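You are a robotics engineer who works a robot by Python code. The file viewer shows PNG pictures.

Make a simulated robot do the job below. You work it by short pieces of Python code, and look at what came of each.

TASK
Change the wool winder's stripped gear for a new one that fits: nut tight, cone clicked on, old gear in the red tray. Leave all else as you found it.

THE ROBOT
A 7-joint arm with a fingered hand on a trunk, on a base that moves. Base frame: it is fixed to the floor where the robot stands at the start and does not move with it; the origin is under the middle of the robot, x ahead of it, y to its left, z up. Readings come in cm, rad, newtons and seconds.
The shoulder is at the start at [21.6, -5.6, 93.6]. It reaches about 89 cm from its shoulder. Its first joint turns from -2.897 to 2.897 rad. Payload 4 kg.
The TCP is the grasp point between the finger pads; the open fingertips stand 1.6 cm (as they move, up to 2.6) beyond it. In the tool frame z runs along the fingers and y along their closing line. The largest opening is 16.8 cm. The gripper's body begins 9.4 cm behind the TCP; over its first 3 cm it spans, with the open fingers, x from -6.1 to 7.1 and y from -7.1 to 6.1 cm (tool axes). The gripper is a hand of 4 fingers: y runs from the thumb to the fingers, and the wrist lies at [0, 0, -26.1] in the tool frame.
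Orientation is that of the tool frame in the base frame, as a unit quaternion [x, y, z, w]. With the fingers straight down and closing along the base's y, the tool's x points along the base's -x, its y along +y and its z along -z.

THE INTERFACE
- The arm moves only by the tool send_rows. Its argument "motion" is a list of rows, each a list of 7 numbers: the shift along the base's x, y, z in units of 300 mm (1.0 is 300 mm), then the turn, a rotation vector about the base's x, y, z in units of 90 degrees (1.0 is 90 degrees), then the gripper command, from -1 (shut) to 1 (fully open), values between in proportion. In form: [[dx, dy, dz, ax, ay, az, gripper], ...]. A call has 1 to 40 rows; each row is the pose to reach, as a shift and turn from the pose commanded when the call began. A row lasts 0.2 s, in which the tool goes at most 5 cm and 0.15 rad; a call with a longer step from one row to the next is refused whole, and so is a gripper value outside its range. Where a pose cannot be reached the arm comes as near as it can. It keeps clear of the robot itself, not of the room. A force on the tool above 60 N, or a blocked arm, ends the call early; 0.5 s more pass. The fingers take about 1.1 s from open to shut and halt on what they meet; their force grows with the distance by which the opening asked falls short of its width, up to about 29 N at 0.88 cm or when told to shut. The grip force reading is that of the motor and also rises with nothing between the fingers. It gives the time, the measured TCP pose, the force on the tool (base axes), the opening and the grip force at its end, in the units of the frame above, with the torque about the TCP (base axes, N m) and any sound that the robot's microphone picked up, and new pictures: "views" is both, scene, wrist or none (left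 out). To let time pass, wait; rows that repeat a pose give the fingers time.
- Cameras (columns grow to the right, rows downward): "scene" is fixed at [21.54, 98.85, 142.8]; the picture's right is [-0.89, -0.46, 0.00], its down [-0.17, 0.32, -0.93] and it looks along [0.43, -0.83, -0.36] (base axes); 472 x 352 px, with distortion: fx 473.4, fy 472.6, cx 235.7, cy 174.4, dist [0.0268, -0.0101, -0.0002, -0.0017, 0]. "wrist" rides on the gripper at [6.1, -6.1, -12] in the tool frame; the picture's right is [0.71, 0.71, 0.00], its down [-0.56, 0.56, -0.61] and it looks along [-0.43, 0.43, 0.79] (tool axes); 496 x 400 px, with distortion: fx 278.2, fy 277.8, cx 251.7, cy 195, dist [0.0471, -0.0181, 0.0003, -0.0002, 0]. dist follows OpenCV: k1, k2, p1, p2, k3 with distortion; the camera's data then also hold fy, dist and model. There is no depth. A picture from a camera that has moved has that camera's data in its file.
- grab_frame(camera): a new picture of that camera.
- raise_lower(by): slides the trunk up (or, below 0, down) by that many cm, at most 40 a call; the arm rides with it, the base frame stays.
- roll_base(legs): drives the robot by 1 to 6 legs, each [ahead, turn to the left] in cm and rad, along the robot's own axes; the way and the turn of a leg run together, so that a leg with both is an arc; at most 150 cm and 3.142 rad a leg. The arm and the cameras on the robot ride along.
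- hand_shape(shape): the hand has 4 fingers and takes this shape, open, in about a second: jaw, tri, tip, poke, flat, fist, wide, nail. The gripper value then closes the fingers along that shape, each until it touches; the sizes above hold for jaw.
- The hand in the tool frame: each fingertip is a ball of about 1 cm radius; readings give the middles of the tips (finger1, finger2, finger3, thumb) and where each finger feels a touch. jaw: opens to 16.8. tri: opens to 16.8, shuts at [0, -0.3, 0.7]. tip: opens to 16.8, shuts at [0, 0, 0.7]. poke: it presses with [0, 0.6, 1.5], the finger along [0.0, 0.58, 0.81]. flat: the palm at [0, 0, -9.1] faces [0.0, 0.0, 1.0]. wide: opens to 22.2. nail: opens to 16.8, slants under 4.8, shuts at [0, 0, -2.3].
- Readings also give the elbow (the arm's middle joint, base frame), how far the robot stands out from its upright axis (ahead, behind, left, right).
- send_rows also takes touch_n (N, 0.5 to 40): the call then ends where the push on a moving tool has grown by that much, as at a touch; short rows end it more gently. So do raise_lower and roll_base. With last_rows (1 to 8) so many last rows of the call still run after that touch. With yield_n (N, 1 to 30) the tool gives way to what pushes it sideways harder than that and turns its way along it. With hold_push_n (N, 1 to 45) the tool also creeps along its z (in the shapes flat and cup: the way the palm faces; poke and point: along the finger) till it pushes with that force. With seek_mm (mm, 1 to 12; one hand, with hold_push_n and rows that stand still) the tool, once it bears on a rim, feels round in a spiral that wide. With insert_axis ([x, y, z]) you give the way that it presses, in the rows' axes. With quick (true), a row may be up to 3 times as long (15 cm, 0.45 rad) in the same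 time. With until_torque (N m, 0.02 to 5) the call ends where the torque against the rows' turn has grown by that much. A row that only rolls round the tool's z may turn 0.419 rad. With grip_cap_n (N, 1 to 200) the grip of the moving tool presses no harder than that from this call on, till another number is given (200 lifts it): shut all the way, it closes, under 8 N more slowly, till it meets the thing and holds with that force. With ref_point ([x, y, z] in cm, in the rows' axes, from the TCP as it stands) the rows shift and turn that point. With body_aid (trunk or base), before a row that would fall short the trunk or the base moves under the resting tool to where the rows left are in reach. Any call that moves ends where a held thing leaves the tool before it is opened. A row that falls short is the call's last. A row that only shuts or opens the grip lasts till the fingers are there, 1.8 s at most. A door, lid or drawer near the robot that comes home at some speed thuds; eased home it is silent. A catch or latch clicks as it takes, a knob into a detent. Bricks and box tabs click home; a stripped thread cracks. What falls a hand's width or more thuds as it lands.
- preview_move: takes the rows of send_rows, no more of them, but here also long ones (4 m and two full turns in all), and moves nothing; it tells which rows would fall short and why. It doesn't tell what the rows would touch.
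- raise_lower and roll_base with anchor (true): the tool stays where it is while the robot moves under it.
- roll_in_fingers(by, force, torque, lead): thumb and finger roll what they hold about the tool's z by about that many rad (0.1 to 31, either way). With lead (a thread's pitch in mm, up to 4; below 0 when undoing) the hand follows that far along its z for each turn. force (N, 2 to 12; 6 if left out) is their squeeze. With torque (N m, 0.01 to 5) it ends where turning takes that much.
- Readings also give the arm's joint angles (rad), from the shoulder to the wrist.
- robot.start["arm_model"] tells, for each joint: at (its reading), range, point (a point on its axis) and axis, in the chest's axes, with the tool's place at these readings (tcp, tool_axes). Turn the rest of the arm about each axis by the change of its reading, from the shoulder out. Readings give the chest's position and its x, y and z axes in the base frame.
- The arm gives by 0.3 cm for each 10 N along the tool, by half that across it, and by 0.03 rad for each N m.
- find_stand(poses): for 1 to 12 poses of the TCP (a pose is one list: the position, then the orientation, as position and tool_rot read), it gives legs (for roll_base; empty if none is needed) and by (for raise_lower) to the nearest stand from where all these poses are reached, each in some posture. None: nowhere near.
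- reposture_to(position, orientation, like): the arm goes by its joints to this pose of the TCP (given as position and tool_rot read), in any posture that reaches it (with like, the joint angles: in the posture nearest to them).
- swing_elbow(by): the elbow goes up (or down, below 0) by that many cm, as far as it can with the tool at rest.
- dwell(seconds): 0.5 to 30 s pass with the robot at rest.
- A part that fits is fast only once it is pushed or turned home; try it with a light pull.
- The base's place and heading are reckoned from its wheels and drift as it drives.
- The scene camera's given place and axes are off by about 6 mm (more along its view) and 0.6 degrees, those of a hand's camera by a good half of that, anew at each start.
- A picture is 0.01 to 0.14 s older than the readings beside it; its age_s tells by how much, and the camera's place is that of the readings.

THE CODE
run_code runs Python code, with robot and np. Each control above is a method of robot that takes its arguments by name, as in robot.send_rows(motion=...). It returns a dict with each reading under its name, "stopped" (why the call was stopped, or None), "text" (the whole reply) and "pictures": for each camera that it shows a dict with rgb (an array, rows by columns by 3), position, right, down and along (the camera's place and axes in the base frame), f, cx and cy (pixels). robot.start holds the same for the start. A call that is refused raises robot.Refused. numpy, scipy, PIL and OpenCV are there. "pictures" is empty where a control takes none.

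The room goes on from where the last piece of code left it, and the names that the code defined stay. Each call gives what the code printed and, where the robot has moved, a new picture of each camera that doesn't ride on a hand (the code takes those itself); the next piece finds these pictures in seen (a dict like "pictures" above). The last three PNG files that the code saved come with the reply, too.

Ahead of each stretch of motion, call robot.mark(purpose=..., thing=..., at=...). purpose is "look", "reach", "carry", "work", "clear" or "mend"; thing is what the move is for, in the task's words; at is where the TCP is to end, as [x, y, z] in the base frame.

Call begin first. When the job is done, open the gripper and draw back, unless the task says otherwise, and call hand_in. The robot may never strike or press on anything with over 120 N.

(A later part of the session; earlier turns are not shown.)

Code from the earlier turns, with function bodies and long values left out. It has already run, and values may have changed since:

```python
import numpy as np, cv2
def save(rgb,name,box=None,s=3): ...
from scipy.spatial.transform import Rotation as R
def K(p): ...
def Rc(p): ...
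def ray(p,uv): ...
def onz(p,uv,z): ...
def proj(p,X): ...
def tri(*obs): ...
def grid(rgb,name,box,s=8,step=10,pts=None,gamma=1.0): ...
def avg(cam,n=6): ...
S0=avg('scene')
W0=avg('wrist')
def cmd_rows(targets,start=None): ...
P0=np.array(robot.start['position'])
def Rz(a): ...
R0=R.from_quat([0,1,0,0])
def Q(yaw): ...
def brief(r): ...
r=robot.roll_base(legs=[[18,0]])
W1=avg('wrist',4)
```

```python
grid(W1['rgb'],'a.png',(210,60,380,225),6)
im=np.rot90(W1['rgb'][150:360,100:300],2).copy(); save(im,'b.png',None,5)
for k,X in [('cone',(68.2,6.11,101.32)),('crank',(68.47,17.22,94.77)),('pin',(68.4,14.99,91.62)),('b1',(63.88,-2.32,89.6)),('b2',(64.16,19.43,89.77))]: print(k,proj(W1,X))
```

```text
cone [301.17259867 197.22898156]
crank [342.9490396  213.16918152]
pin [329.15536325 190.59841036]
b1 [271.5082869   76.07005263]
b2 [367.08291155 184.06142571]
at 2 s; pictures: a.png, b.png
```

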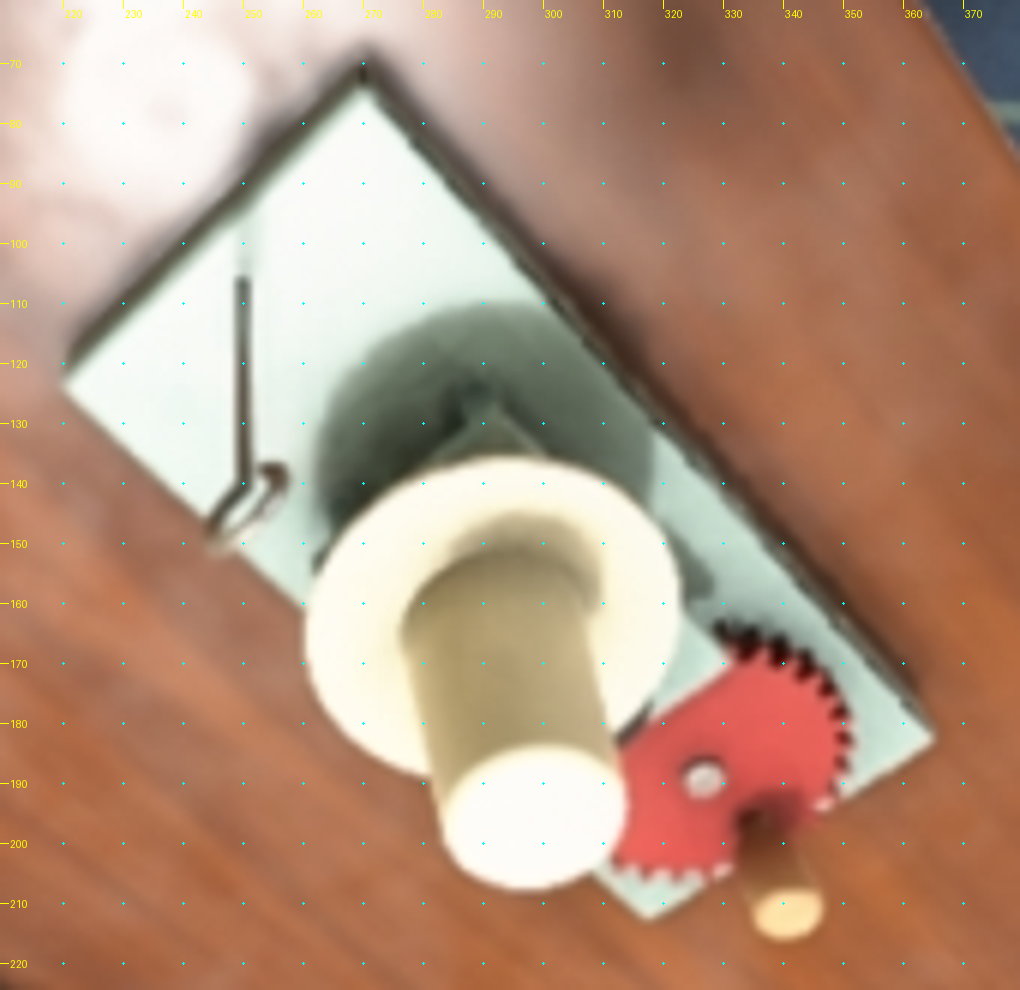

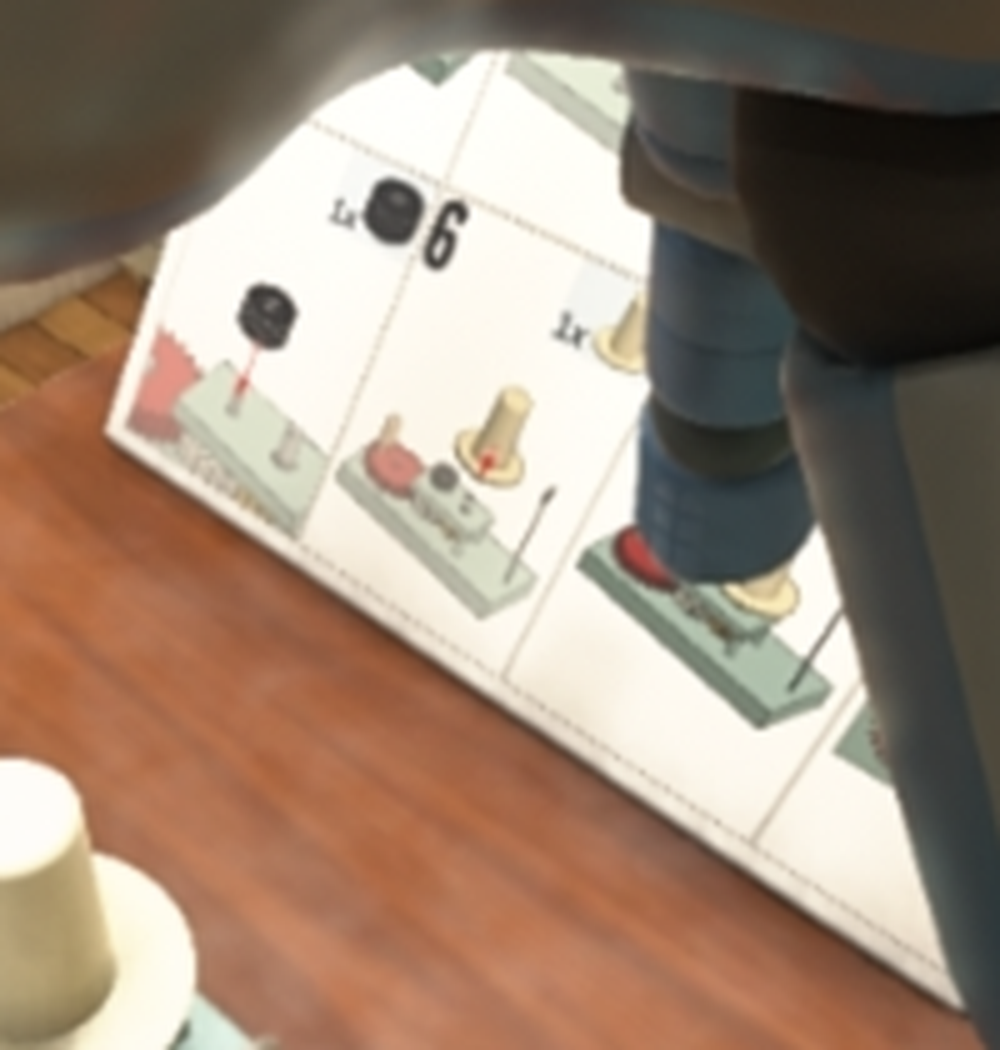

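```python
from scipy.spatial.transform import Slerp
class St: pass
st=St(); st.p=np.array(r['position']); st.R=R.from_quat(r['tool_rot']); st.g=1.0; st.last=r
def G(gap): return float(np.clip(gap/8.4-1,-1,1))
def yaw_of(Rm): 
    return (Rm*R0.inv()).as_euler('zyx',degrees=True)
def sync(r):
    st.p=np.array(r['position']); st.R=R.from_quat(r['tool_rot'])
def plan(wps,step=3.5,astep=0.13,ease=True):
    # wps: list of (pos,yaw or Rotation or None,g or None); one flowing path
    P=[st.p.copy()];Rs=[st.R];Gs=[st.g]
    for pos,y,g in wps:
        P.append(P[-1].copy() if pos is None else np.array(pos,float)); Rs.append(Rs[-1] if y is None else (y if isinstance(y,R) else Q(y))); Gs.append(Gs[-1] if g is None else g)
    rows=[]
    for i in range(1,len(P)):
        n=int(max(1,np.ceil(max(np.linalg.norm(P[i]-P[i-1])/step,(Rs[i]*Rs[i-1].inv()).magnitude()/astep)-1e-6)))
        dr=(Rs[i]*Rs[i-1].inv()).as_rotvec()
        for k in range(1,n+1):
            t=k/n; pp=P[i-1]+t*(P[i]-P[i-1]); rr=R.from_rotvec(t*dr)*Rs[i-1]
            rows.append([*((pp-st.p)/30),*((rr*st.R.inv()).as_rotvec()/(np.pi/2)),Gs[i-1]+t*(Gs[i]-Gs[i-1])])
    return [[float(x) for x in q] for q in rows],P[-1],Rs[-1],Gs[-1]
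def go(wps,step=3.5,astep=0.13,hold=0,show=True,**kw):
    rows,p,Rr,g=plan(wps,step,astep)
    rows+= [rows[-1]]*hold
    r=robot.send_rows(motion=rows,**kw)
    st.g=g; st.last=r
    if r['stopped'] or 'hold_push_n' in kw or 'yield_n' in kw: sync(r)
    else: st.p=p; st.R=Rr
    if show: brief(r)
    return r
def prev(wps,step=3.5):
    rows,p,Rr,g=plan(wps,step); return robot.preview_move(motion=rows)['text']
VIEWS={}
def shot(name,n=4):
    w=avg('wrist',n); w['tcp']=np.array(st.last['position']); w['tR']=R.from_quat(st.last['tool_rot']); w['tips']=np.array(st.last['fingertips']); VIEWS[name]=w; return w
W1['tcp']=np.array(r['position']);W1['tR']=R.from_quat(r['tool_rot']);VIEWS['W1']=W1
W0['tcp']=P0;W0['tR']=R0;VIEWS['W0']=W0
print(tri((W0,(195,271.5)),(W1,(298.6,195.6))),tri((S0,(242.7,181.4)),(W1,(298.6,195.6))))
robot.mark(purpose='reach',thing='cone',at=[68.3,5.9,99.2])
r=go([((68.3,5.9,106),-45,G(8))],hold=1)
W2=shot('W2'); save(W2['rgb'],'a.png',None,2)
```

```text
(array([ 68.37,   6.08, 101.12]), [array([-0.7, -1. ]), array([0.9, 1.2])]) (array([ 68.32,   5.85, 101.18]), [array([0., 0.]), array([-0. ,  0.1])])
{'stopped': None, 'time_s': 4.6, 'position': [68.22, 5.82, 105.91], 'tool_rot': [0.383, 0.924, -0.002, -0.002], 'wrist_force': [0.3, 0.1, 0.3], 'ft_torque': [-0.01, -0.01, 0.01], 'finger_gap': 7.97, 'finger_force': 0.1, 'fingertips': [[4.97, -0.02, 0.7], [0.03, 4.8, 0.66], [-4.92, 0.04, 0.73], [-0.01, -4.95, 0.72]]}
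    joint angles: [0.03, -0.274, -0.08, 1.665, 0.115, 1.571, -0.654] | joints allow a turn about the tool's z of: [4.538, -3.142]
at 5 s; pictures: scene, a.png
```

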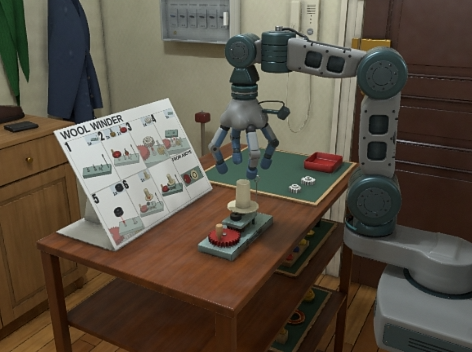

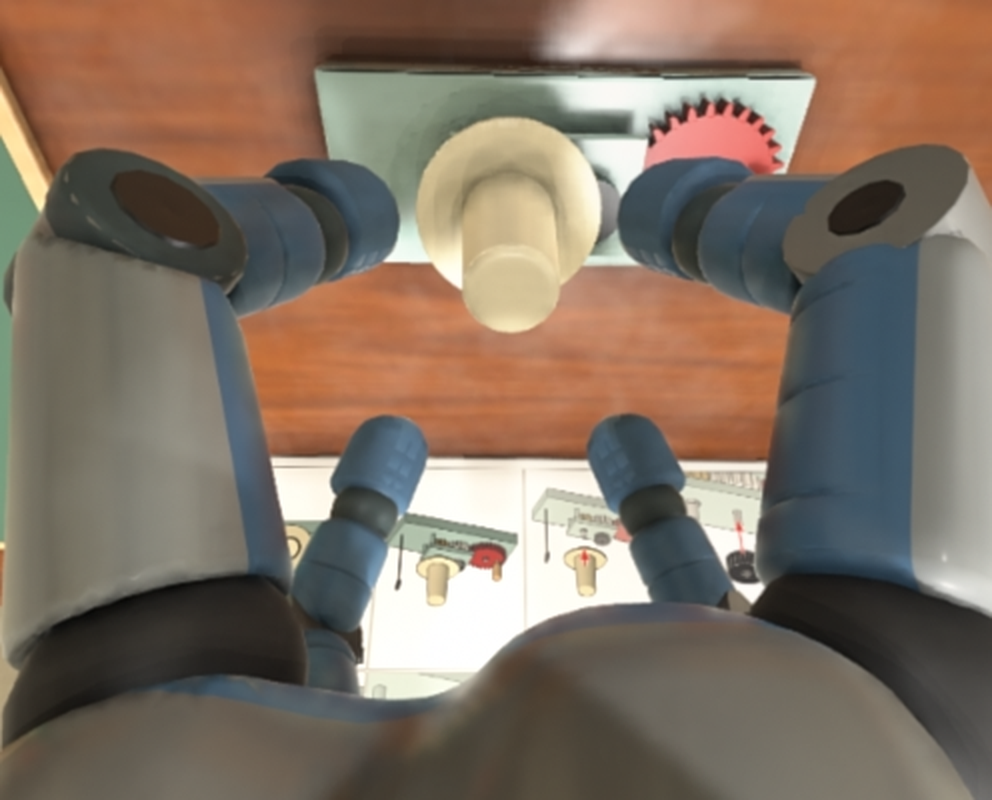

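```python
def circ(c,rad,n=36):
    a=np.linspace(0,2*np.pi,n,endpoint=False); return np.array(c)+rad*np.c_[np.cos(a),np.sin(a),0*a]
tipsW=W2['tcp']+W2['tR'].apply(W2['tips'])
print(proj(W2,tipsW))
pts=np.vstack([proj(W2,circ((68.32,5.85,101.18),1.55)),proj(W2,circ((68.32,5.85,95),3.7)),proj(W2,tipsW)])
grid(W2['rgb'],'a.png',(145,20,420,180),4,pts=pts)
grid(W2['rgb'],'b.png',(195,45,325,175),8,pts=pts)
```

```text
[[323.88566102 118.17054225]
 [304.87987562 224.44716318]
 [195.24213712 225.13222831]
 [175.09913235 118.69290259]]
at 5 s; pictures: a.png, b.png
```

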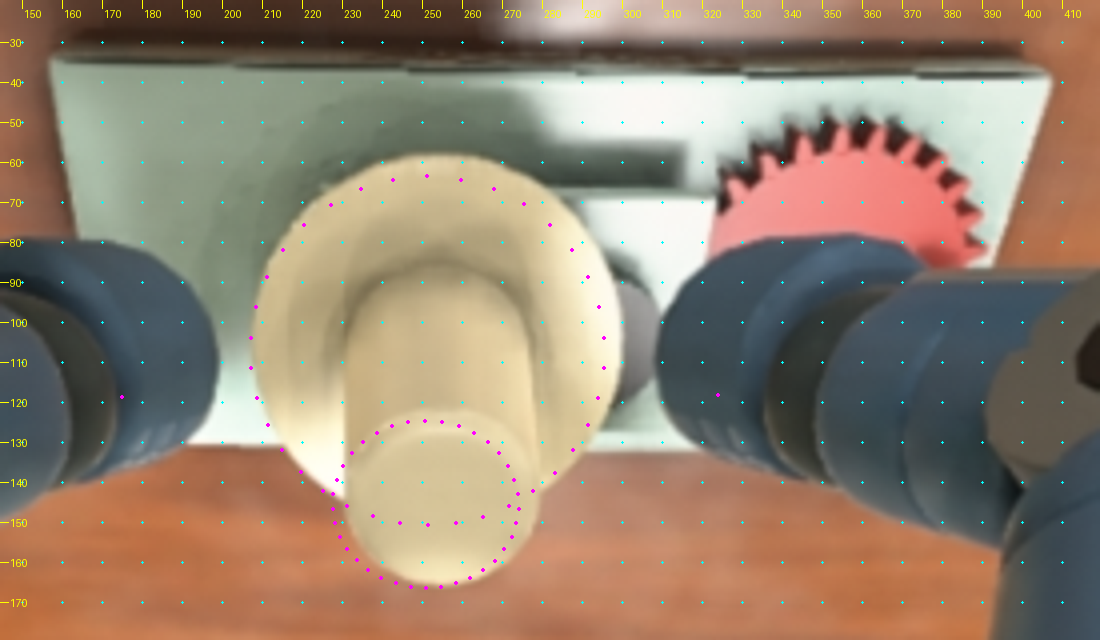

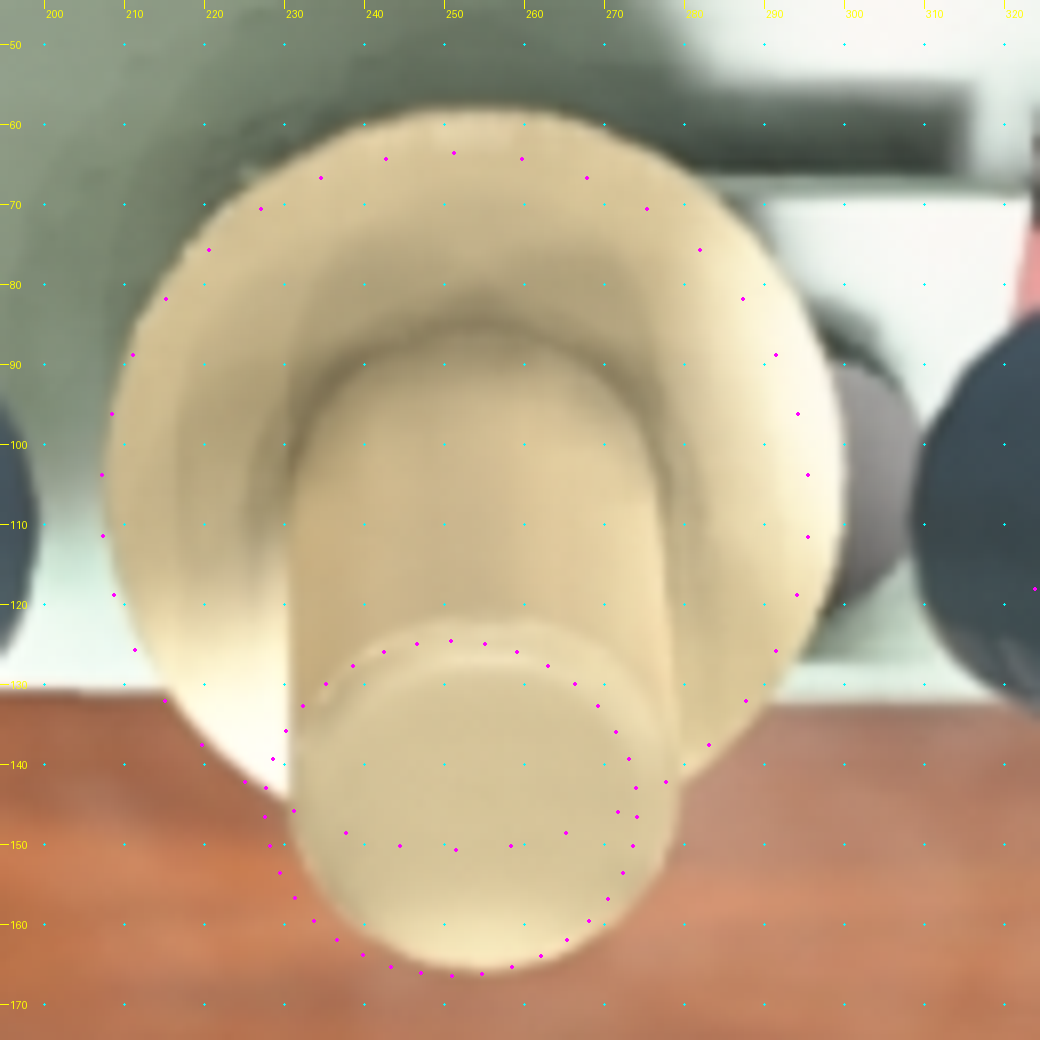

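```python
r=go([((68.3,5.9,101.5),None,G(6.5)),((68.3,5.9,99.0),None,G(5.5))],step=2.5)
r=go([(None,None,-1)],hold=1,grip_cap_n=25)
W3=shot('W3'); save(W3['rgb'],'a.png',None,2)
print(W3['tcp']+W3['tR'].apply(W3['tips']))
```

```text
{'stopped': None, 'time_s': 5.7, 'position': [68.33, 5.9, 98.81], 'tool_rot': [0.383, 0.924, -0.001, -0.002], 'wrist_force': [0.8, 0.4, -0.3], 'ft_torque': [-0.01, 0.0, -0.01], 'finger_gap': 5.82, 'finger_force': 4.6, 'fingertips': [[3.68, -0.04, 0.5], [0.04, 3.65, 0.53], [-3.63, -0.03, 0.48], [0.07, -3.6, 0.59]]}
    joint angles: [0.04, -0.255, -0.08, 1.909, -0.01, 1.326, -0.559] | joints allow a turn about the tool's z of: [3.84, -2.618]
{'stopped': None, 'time_s': 8.2, 'position': [68.27, 5.96, 98.85], 'tool_rot': [0.383, 0.924, 0.0, -0.001], 'wrist_force': [0.7, 0.7, -2.1], 'ft_torque': [0.04, -0.05, 0.02], 'finger_gap': 3.06, 'finger_force': 25.5, 'fingertips': [[2.52, -0.01, 0.61], [0.04, 2.5, 0.6], [-2.17, -0.08, 0.56], [-0.01, -2.28, 0.59]]}
    mean force: [0.33, 0.23, -0.23] | touch: [[1.9, 0.08, 0.61], [0.09, 1.78, 0.73], [-1.55, -0.06, 0.67], [-0.04, -1.63, 0.62]] | joint angles: [0.04, -0.255, -0.08, 1.908, -0.01, 1.326, -0.56] | joints allow a turn about the tool's z of: [3.84, -2.618]
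[[66.48077194  7.73618436 98.24466367]
 [70.00925727  7.75565419 98.24816098]
 [69.74603119  4.36871218 98.28605408]
 [66.66298189  4.34196746 98.26172837]]
at 8 s; pictures: scene, a.png
```

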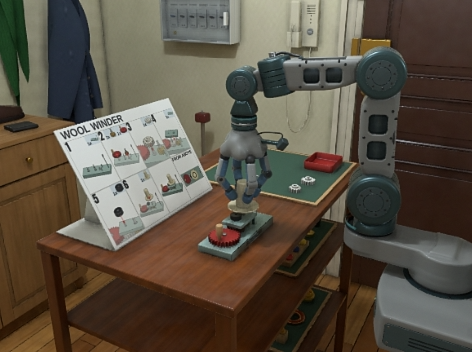

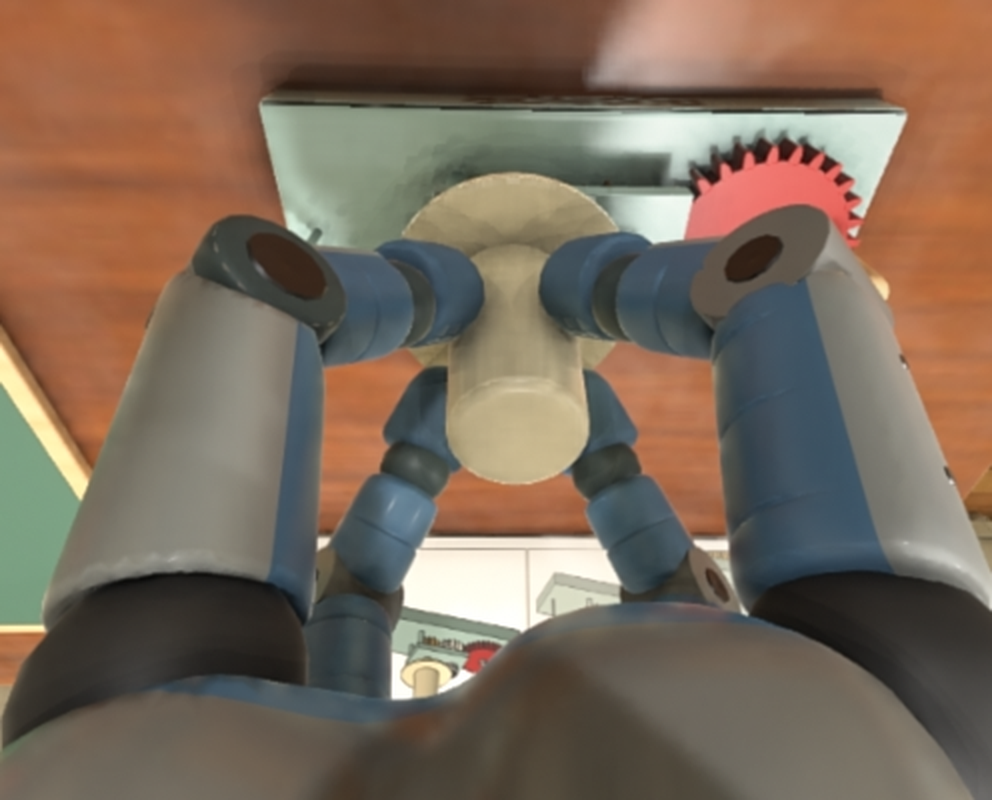

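```python
CONE_GRIP=dict(cmd=st.p.copy(),meas=np.array(r['position']),tips=np.array(r['fingertips']))
robot.mark(purpose='work',thing='cone',at=[68.3,5.9,100.5])
r=go([((68.3,5.9,100.5),None,None)],step=0.25,hold=1)
W4=shot('W4'); save(W4['rgb'],'a.png',None,2)
s=avg('scene',3); save(s['rgb'],'b.png',(190,140,290,265),7)
```

```text
{'stopped': None, 'time_s': 10.0, 'position': [68.23, 5.8, 100.42], 'tool_rot': [0.383, 0.924, 0.001, 0.0], 'wrist_force': [-0.7, 0.4, -0.3], 'ft_torque': [0.02, -0.01, -0.01], 'finger_gap': 3.06, 'finger_force': 24.6, 'fingertips': [[2.52, -0.01, 0.61], [0.04, 2.5, 0.6], [-2.17, -0.08, 0.56], [-0.01, -2.28, 0.59]]}
    touch: [[1.92, 0.02, 0.54], [0.04, 1.79, 0.73], [-1.57, 0.0, 0.65], [0.02, -1.55, 0.6]] | joint angles: [0.038, -0.251, -0.089, 1.862, -0.014, 1.377, -0.557] | joints allow a turn about the tool's z of: [3.84, -2.618] | heard: pop
at 10 s; pictures: scene, a.png, b.png
```

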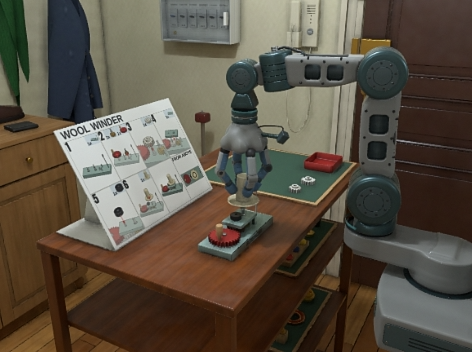

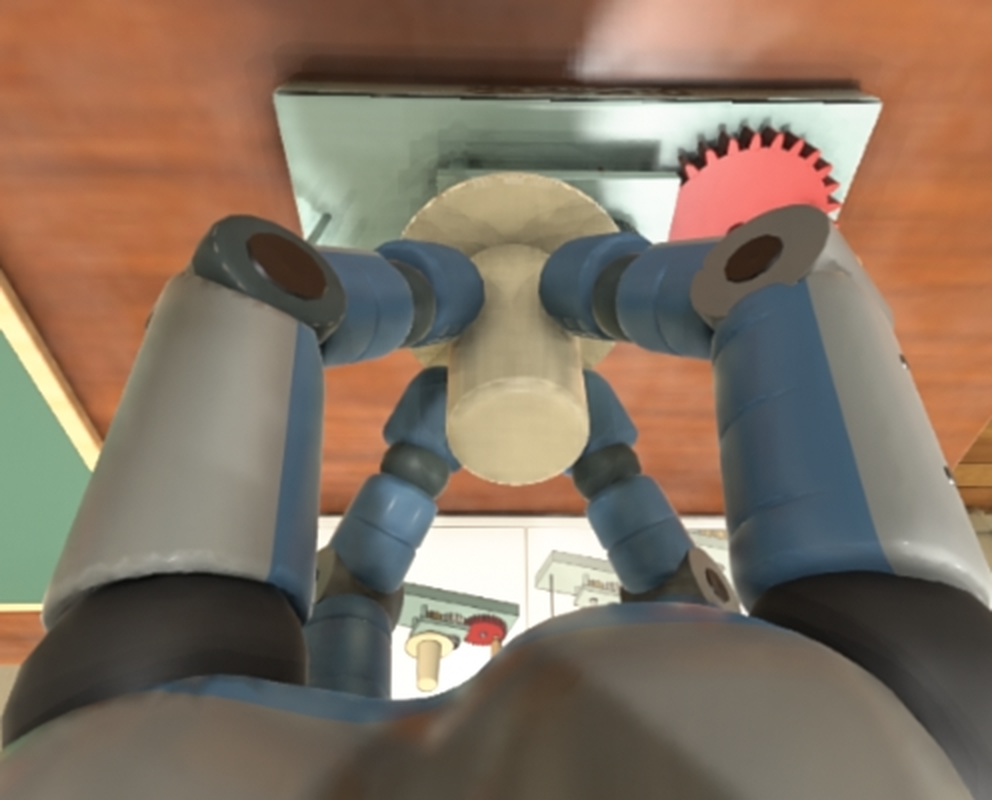

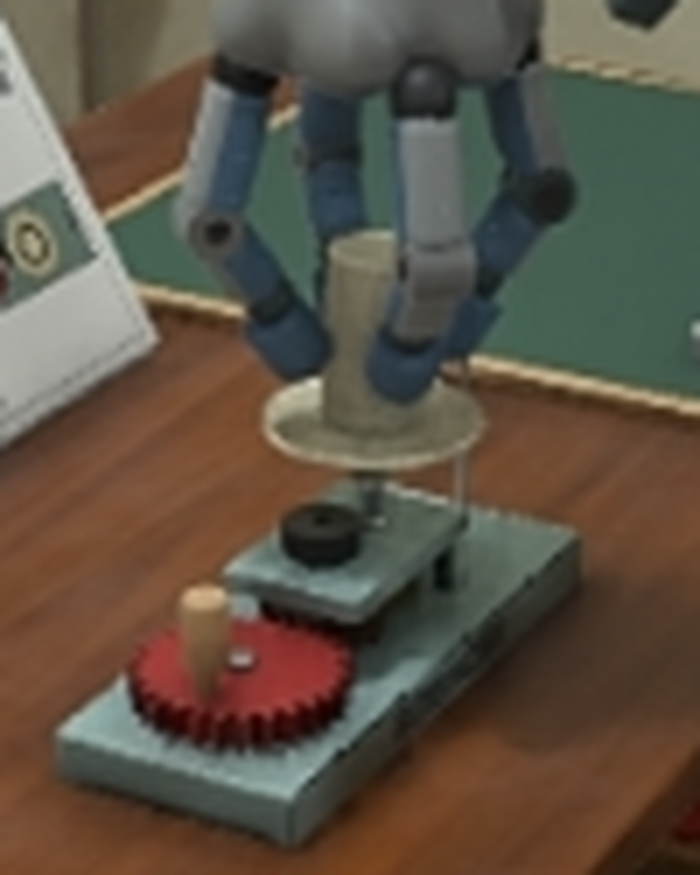

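```python
robot.mark(purpose='carry',thing='cone',at=[80,-11,92])
r=go([((68.3,5.9,103.2),None,None),((71,5.5,104),None,None),((77,2,103),None,None),((80,-6,99.5),None,None),((80,-11,95),None,None)],step=3)
W5=shot('W5'); save(W5['rgb'],'a.png',None,2)
S1=avg('scene',6); grid(S1['rgb'],'b.png',(190,150,290,265),9)
```

```text
{'stopped': None, 'time_s': 12.9, 'position': [79.82, -11.09, 95.02], 'tool_rot': [0.383, 0.924, 0.001, 0.0], 'wrist_force': [0.3, 0.5, -0.6], 'ft_torque': [0.01, -0.02, -0.01], 'finger_gap': 3.1, 'finger_force': 24.9, 'fingertips': [[2.52, -0.01, 0.61], [-0.01, 2.4, 0.57], [-2.17, -0.08, 0.56], [-0.01, -2.28, 0.59]]}
    touch: [[1.97, 0.03, 0.6], [-0.01, 1.79, 0.65], [-1.59, -0.04, 0.62], [0.04, -1.63, 0.57]] | joint angles: [0.276, -0.12, 0.401, 1.44, 0.002, 1.312, -0.941] | joints allow a turn about the tool's z of: [4.189, -2.094]
at 13 s; pictures: scene, a.png, b.png
```

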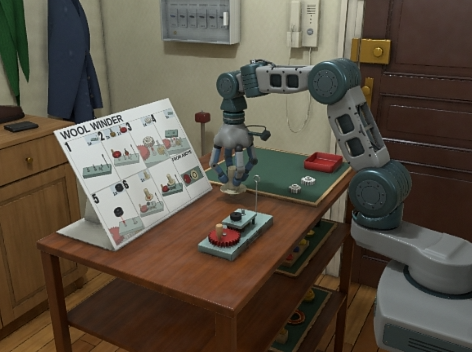

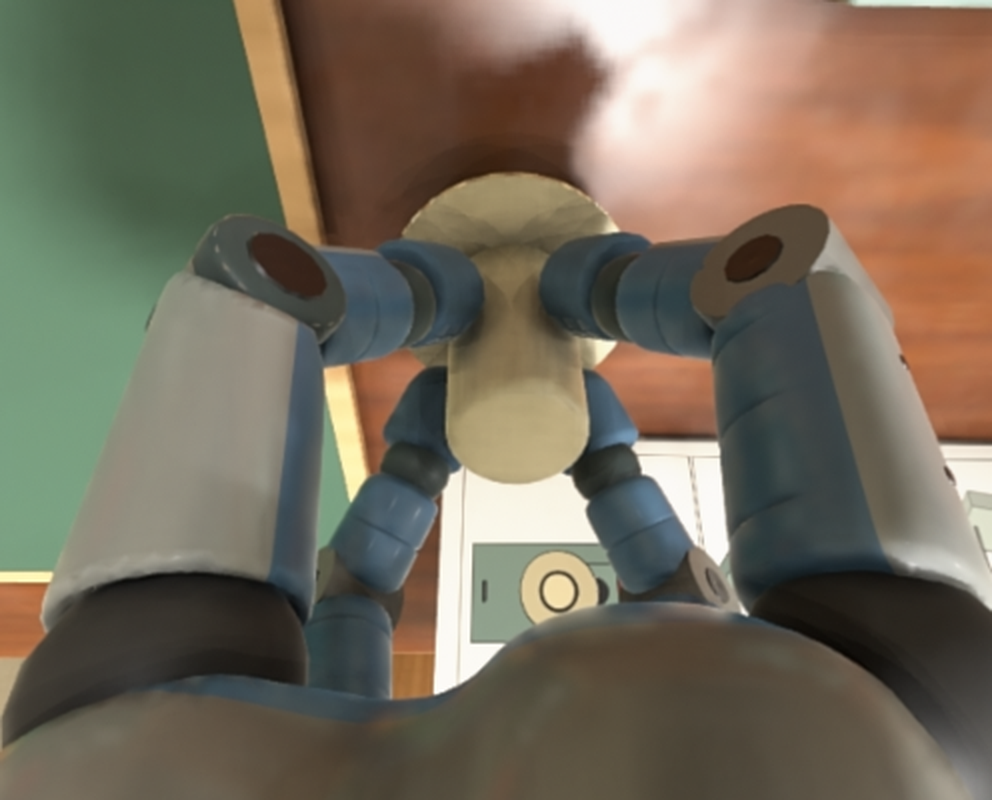

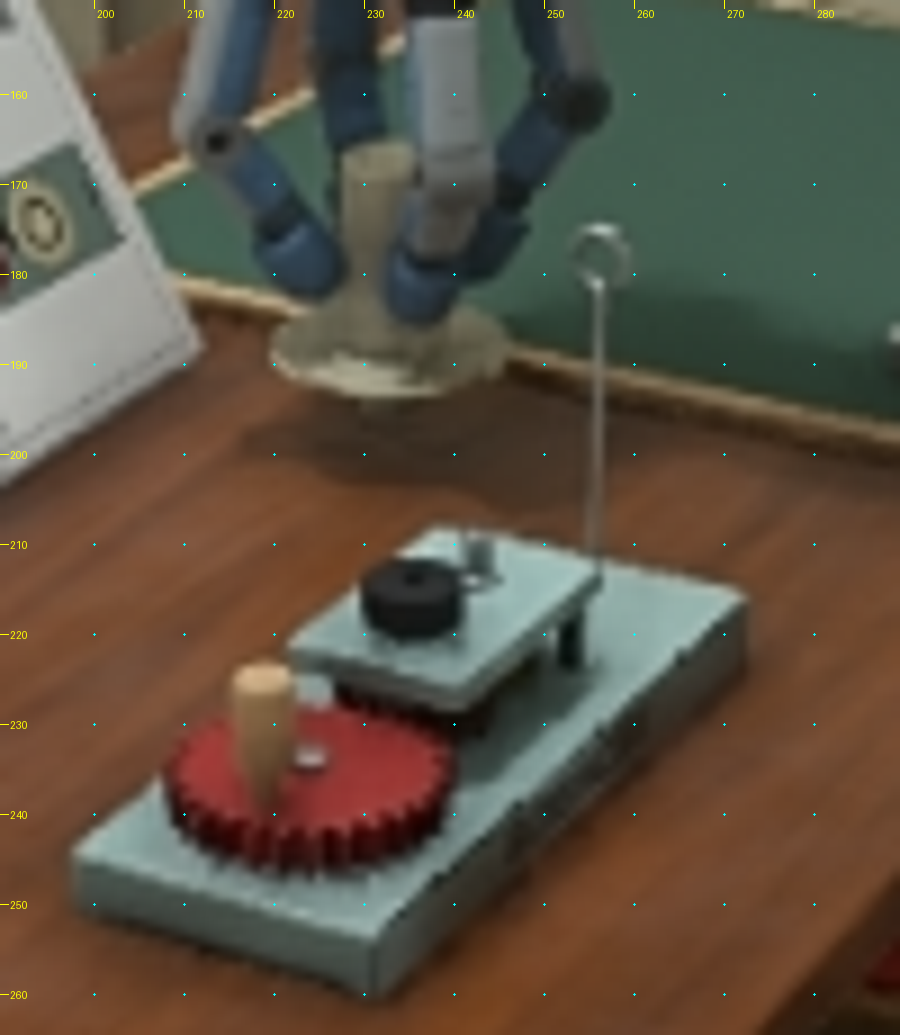

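```python
S1=avg('scene',24)
def enh(rgb,lo,hi): return np.clip((rgb.astype(float)-lo)/(hi-lo)*255,0,255).astype(np.uint8)
grid(enh(S1['rgb'],20,140),'a.png',(212,175,256,222),20)
grid(enh(S0['rgb'],0,120),'b.png',(222,195,266,230),20)
grid(enh(s['rgb'],0,140),'c.png',(222,190,266,230),20)
```

```text
at 13 s; pictures: a.png, b.png, c.png
```

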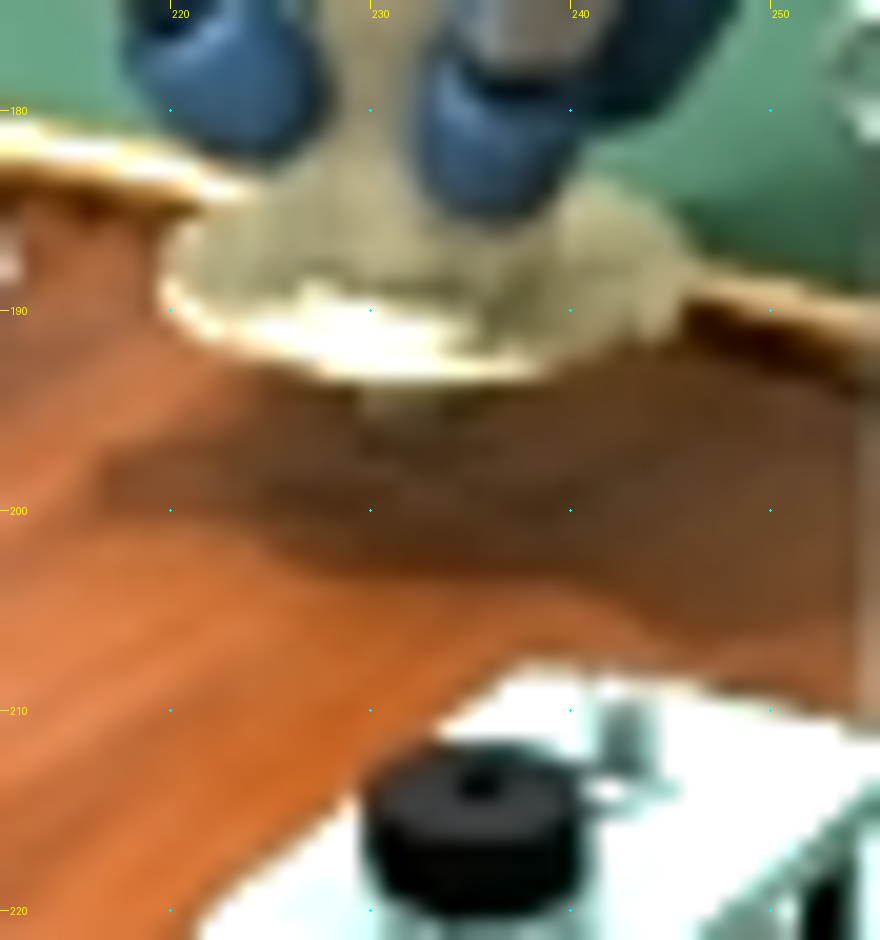

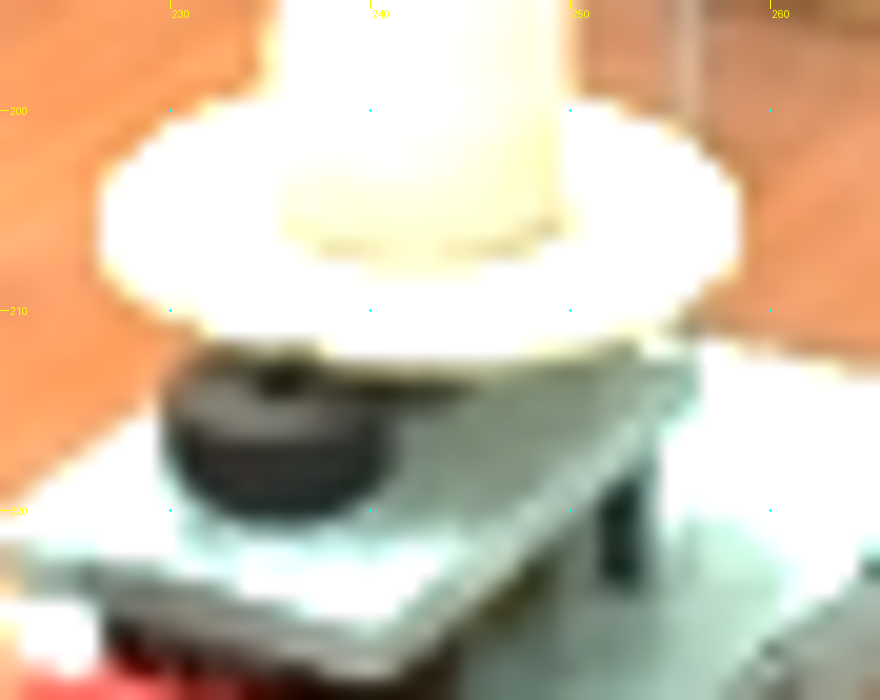

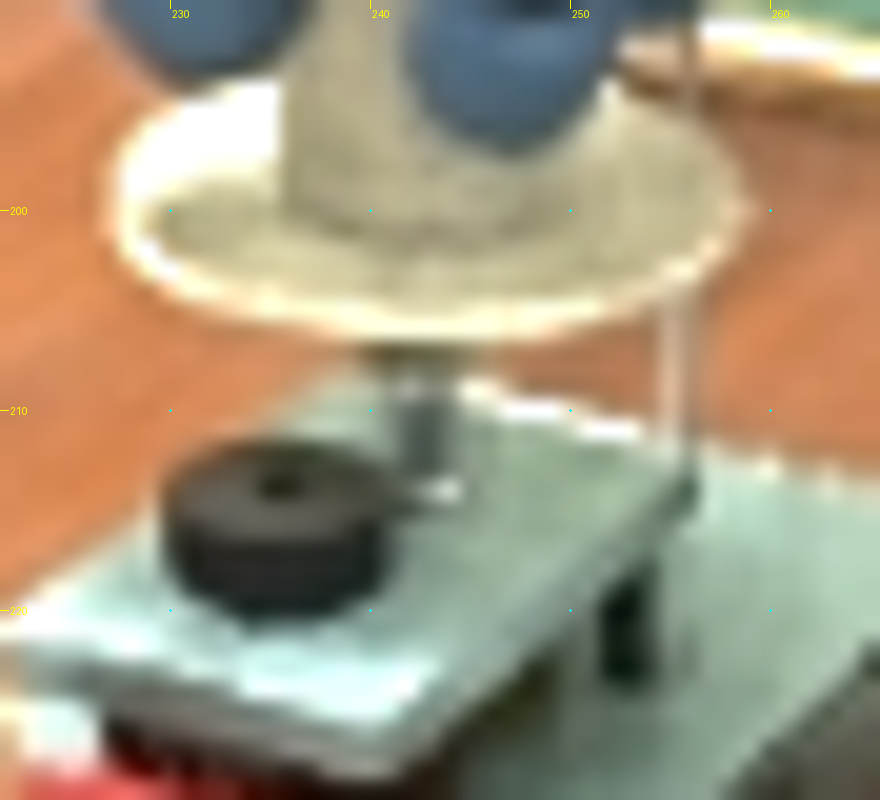

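```python
r=go([((80,-11,93.0),None,None)],step=0.15,touch_n=2)
```

```text
{'stopped': "stopped in row 11: the force on the tool changed by as much as was asked; the commanded pose now lies on the row's line, as far along as the tool got", 'time_s': 15.6, 'position': [80.06, -11.03, 93.68], 'tool_rot': [0.383, 0.924, 0.001, 0.0], 'wrist_force': [0.5, -0.2, -0.5], 'ft_torque': [-0.01, 0.0, -0.01], 'finger_gap': 3.1, 'finger_force': 24.8, 'fingertips': [[2.52, -0.01, 0.61], [-0.01, 2.4, 0.57], [-2.17, -0.08, 0.56], [-0.01, -2.28, 0.59]]}
    touch: [[1.99, 0.0, 0.51], [0.04, 1.83, 0.75], [-1.66, -0.01, 0.63], [-0.02, -1.6, 0.57]] | joint angles: [0.278, -0.124, 0.408, 1.471, 0.003, 1.271, -0.942] | joints allow a turn about the tool's z of: [4.189, -2.094] | stopped in row 11: the force on the tool changed by as much as was asked; the commanded pose now lies on the row's line, as far along as the tool got
at 16 s; pictures: scene
```

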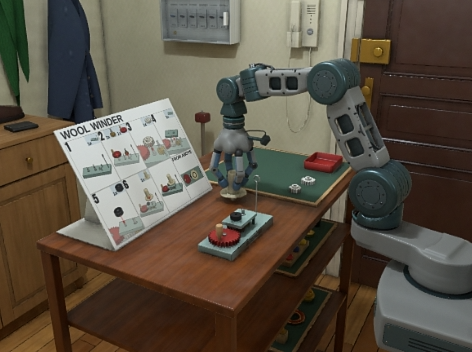

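```python
CONE_PARK=np.array(r['position'])
robot.mark(purpose='clear',thing='cone',at=[80,-11,99.5])
st.g=G(2.6)
r=go([(None,None,G(3.0)),(None,None,G(3.6)),(None,None,G(4.4)),(None,None,G(5.5)),(None,None,G(6.5))],hold=1)
W6=shot('W6'); save(W6['rgb'],'a.png',None,2)
```

```text
{'stopped': None, 'time_s': 17.8, 'position': [80.06, -11.04, 93.69], 'tool_rot': [0.383, 0.924, 0.001, 0.0], 'wrist_force': [-0.9, 0.7, -0.2], 'ft_torque': [0.0, -0.01, 0.02], 'finger_gap': 6.59, 'finger_force': 0.2, 'fingertips': [[4.07, 0.0, 0.67], [0.06, 4.15, 0.71], [-4.13, -0.06, 0.56], [0.04, -4.25, 0.57]]}
    mean force: [0.05, 0.01, 0.07] | joint angles: [0.278, -0.124, 0.408, 1.471, 0.003, 1.271, -0.941] | joints allow a turn about the tool's z of: [4.189, -2.094]
at 18 s; pictures: scene, a.png
```

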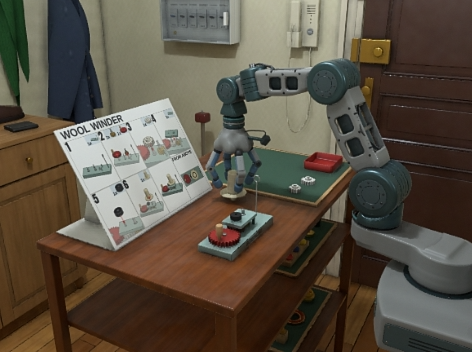

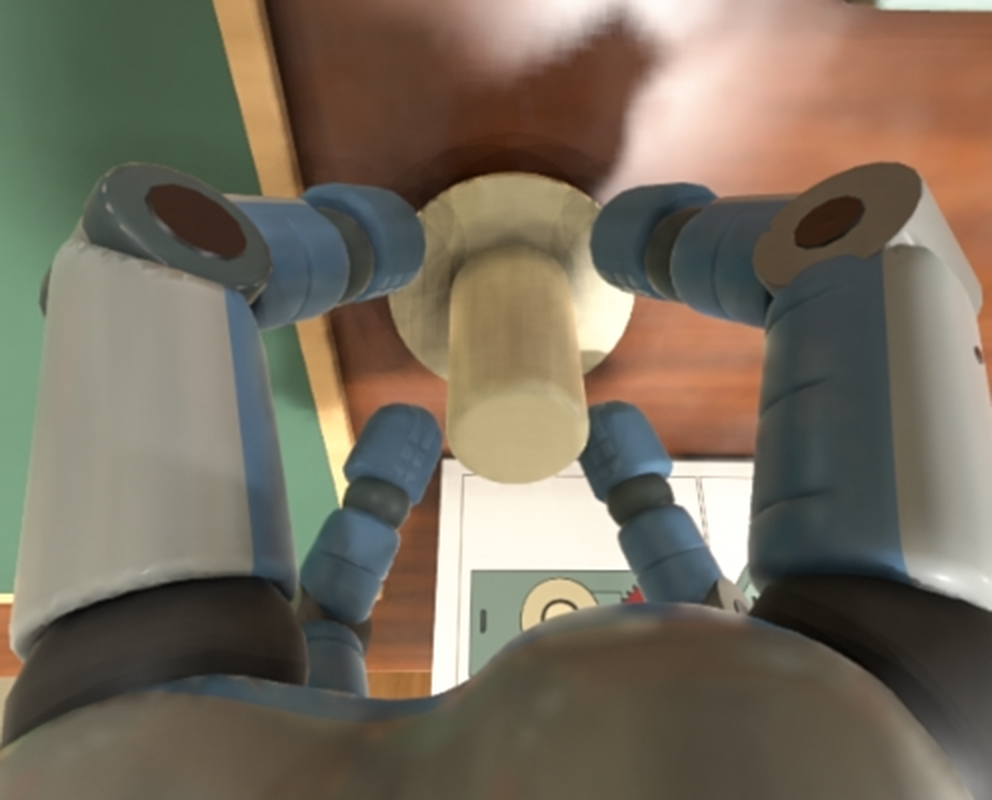

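```python
r=go([((80.06,-11.04,99.5),None,None),((78,-6,103),-47,None),((73,3,104.5),-52,G(9)),((68.3,9.1,103),-55,G(12))],step=3.5,hold=0,show=False) if robot.mark(purpose='reach',thing='nut',at=[68.3,9.1,94]) or True else None
r=robot.hand_shape(shape='tip'); st.g=1; st.last=r; brief(r)
W7=shot('W7'); save(W7['rgb'],'a.png',None,2)
s=avg('scene',3); save(s['rgb'],'b.png',(160,80,330,265),5)
```

```text
{'stopped': None, 'time_s': 21.2, 'position': [68.32, 8.92, 102.96], 'tool_rot': [0.46, 0.888, 0.0, -0.001], 'wrist_force': [-0.1, -0.4, -0.3], 'ft_torque': [-0.01, 0.01, 0.04], 'finger_gap': 16.81, 'finger_force': 0.1, 'fingertips': [[11.99, -0.05, -0.95], [0.01, 9.4, 0.69], [-11.89, 0.0, -0.72], [0.0, -9.35, 0.67]]}
    joint angles: [-0.054, -0.204, -0.072, 1.758, -0.037, 1.468, -0.319]
at 21 s; pictures: scene, a.png, b.png
```

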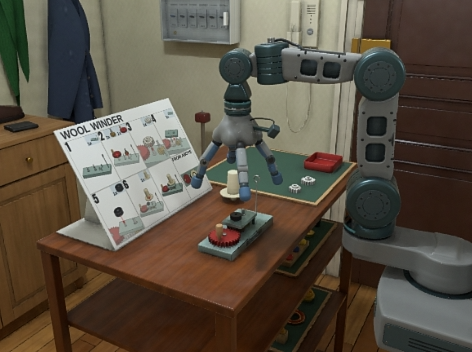

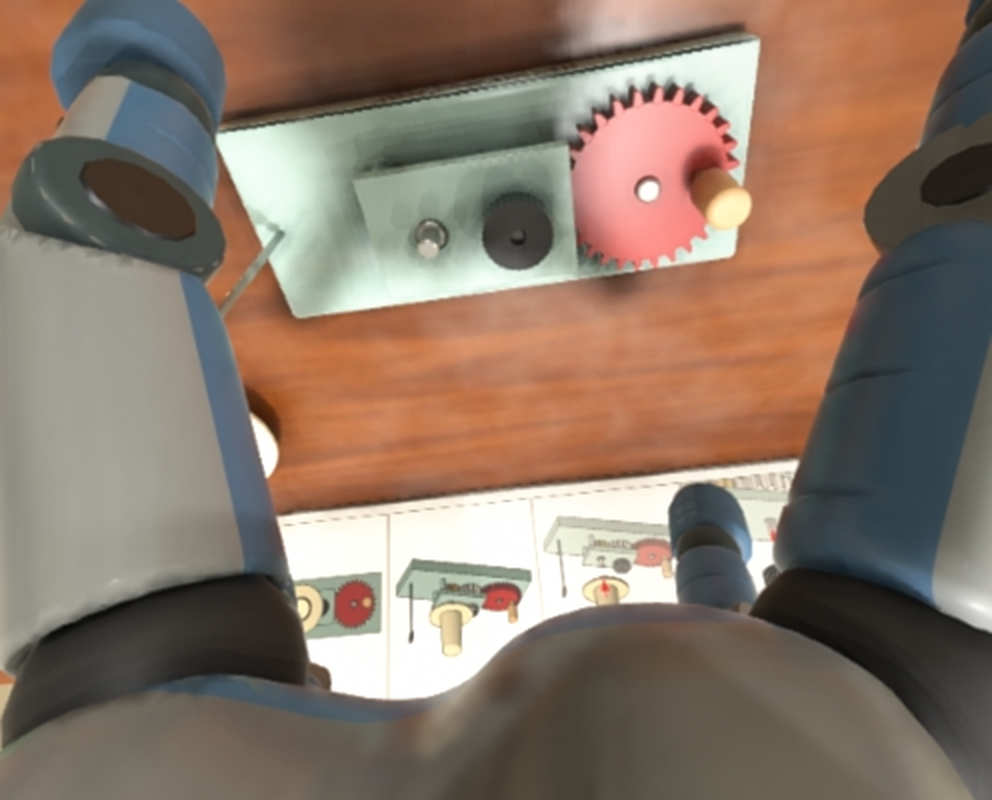

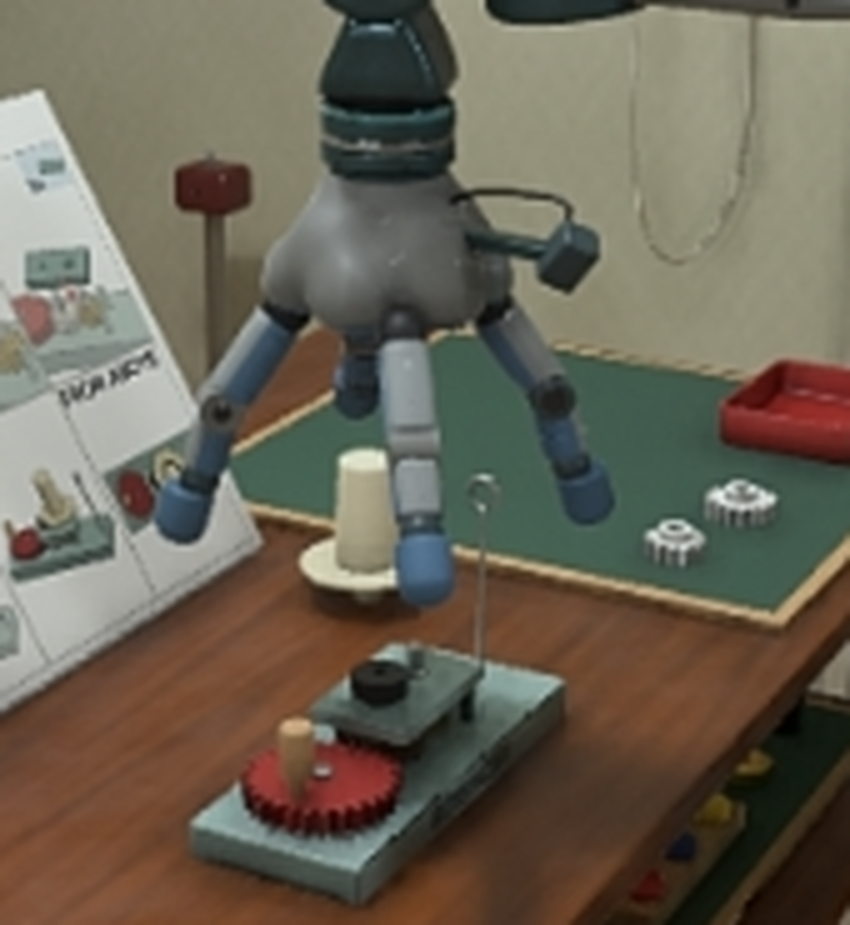

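```python
W7=shot('W7',8)
grid(W7['rgb'],'a.png',(165,60,300,160),9)
grid(W7['rgb'],'b.png',(275,10,390,145),8)
grid(W7['rgb'],'c.png',(95,50,175,170),8)
```

```text
at 21 s; pictures: a.png, b.png, c.png
```

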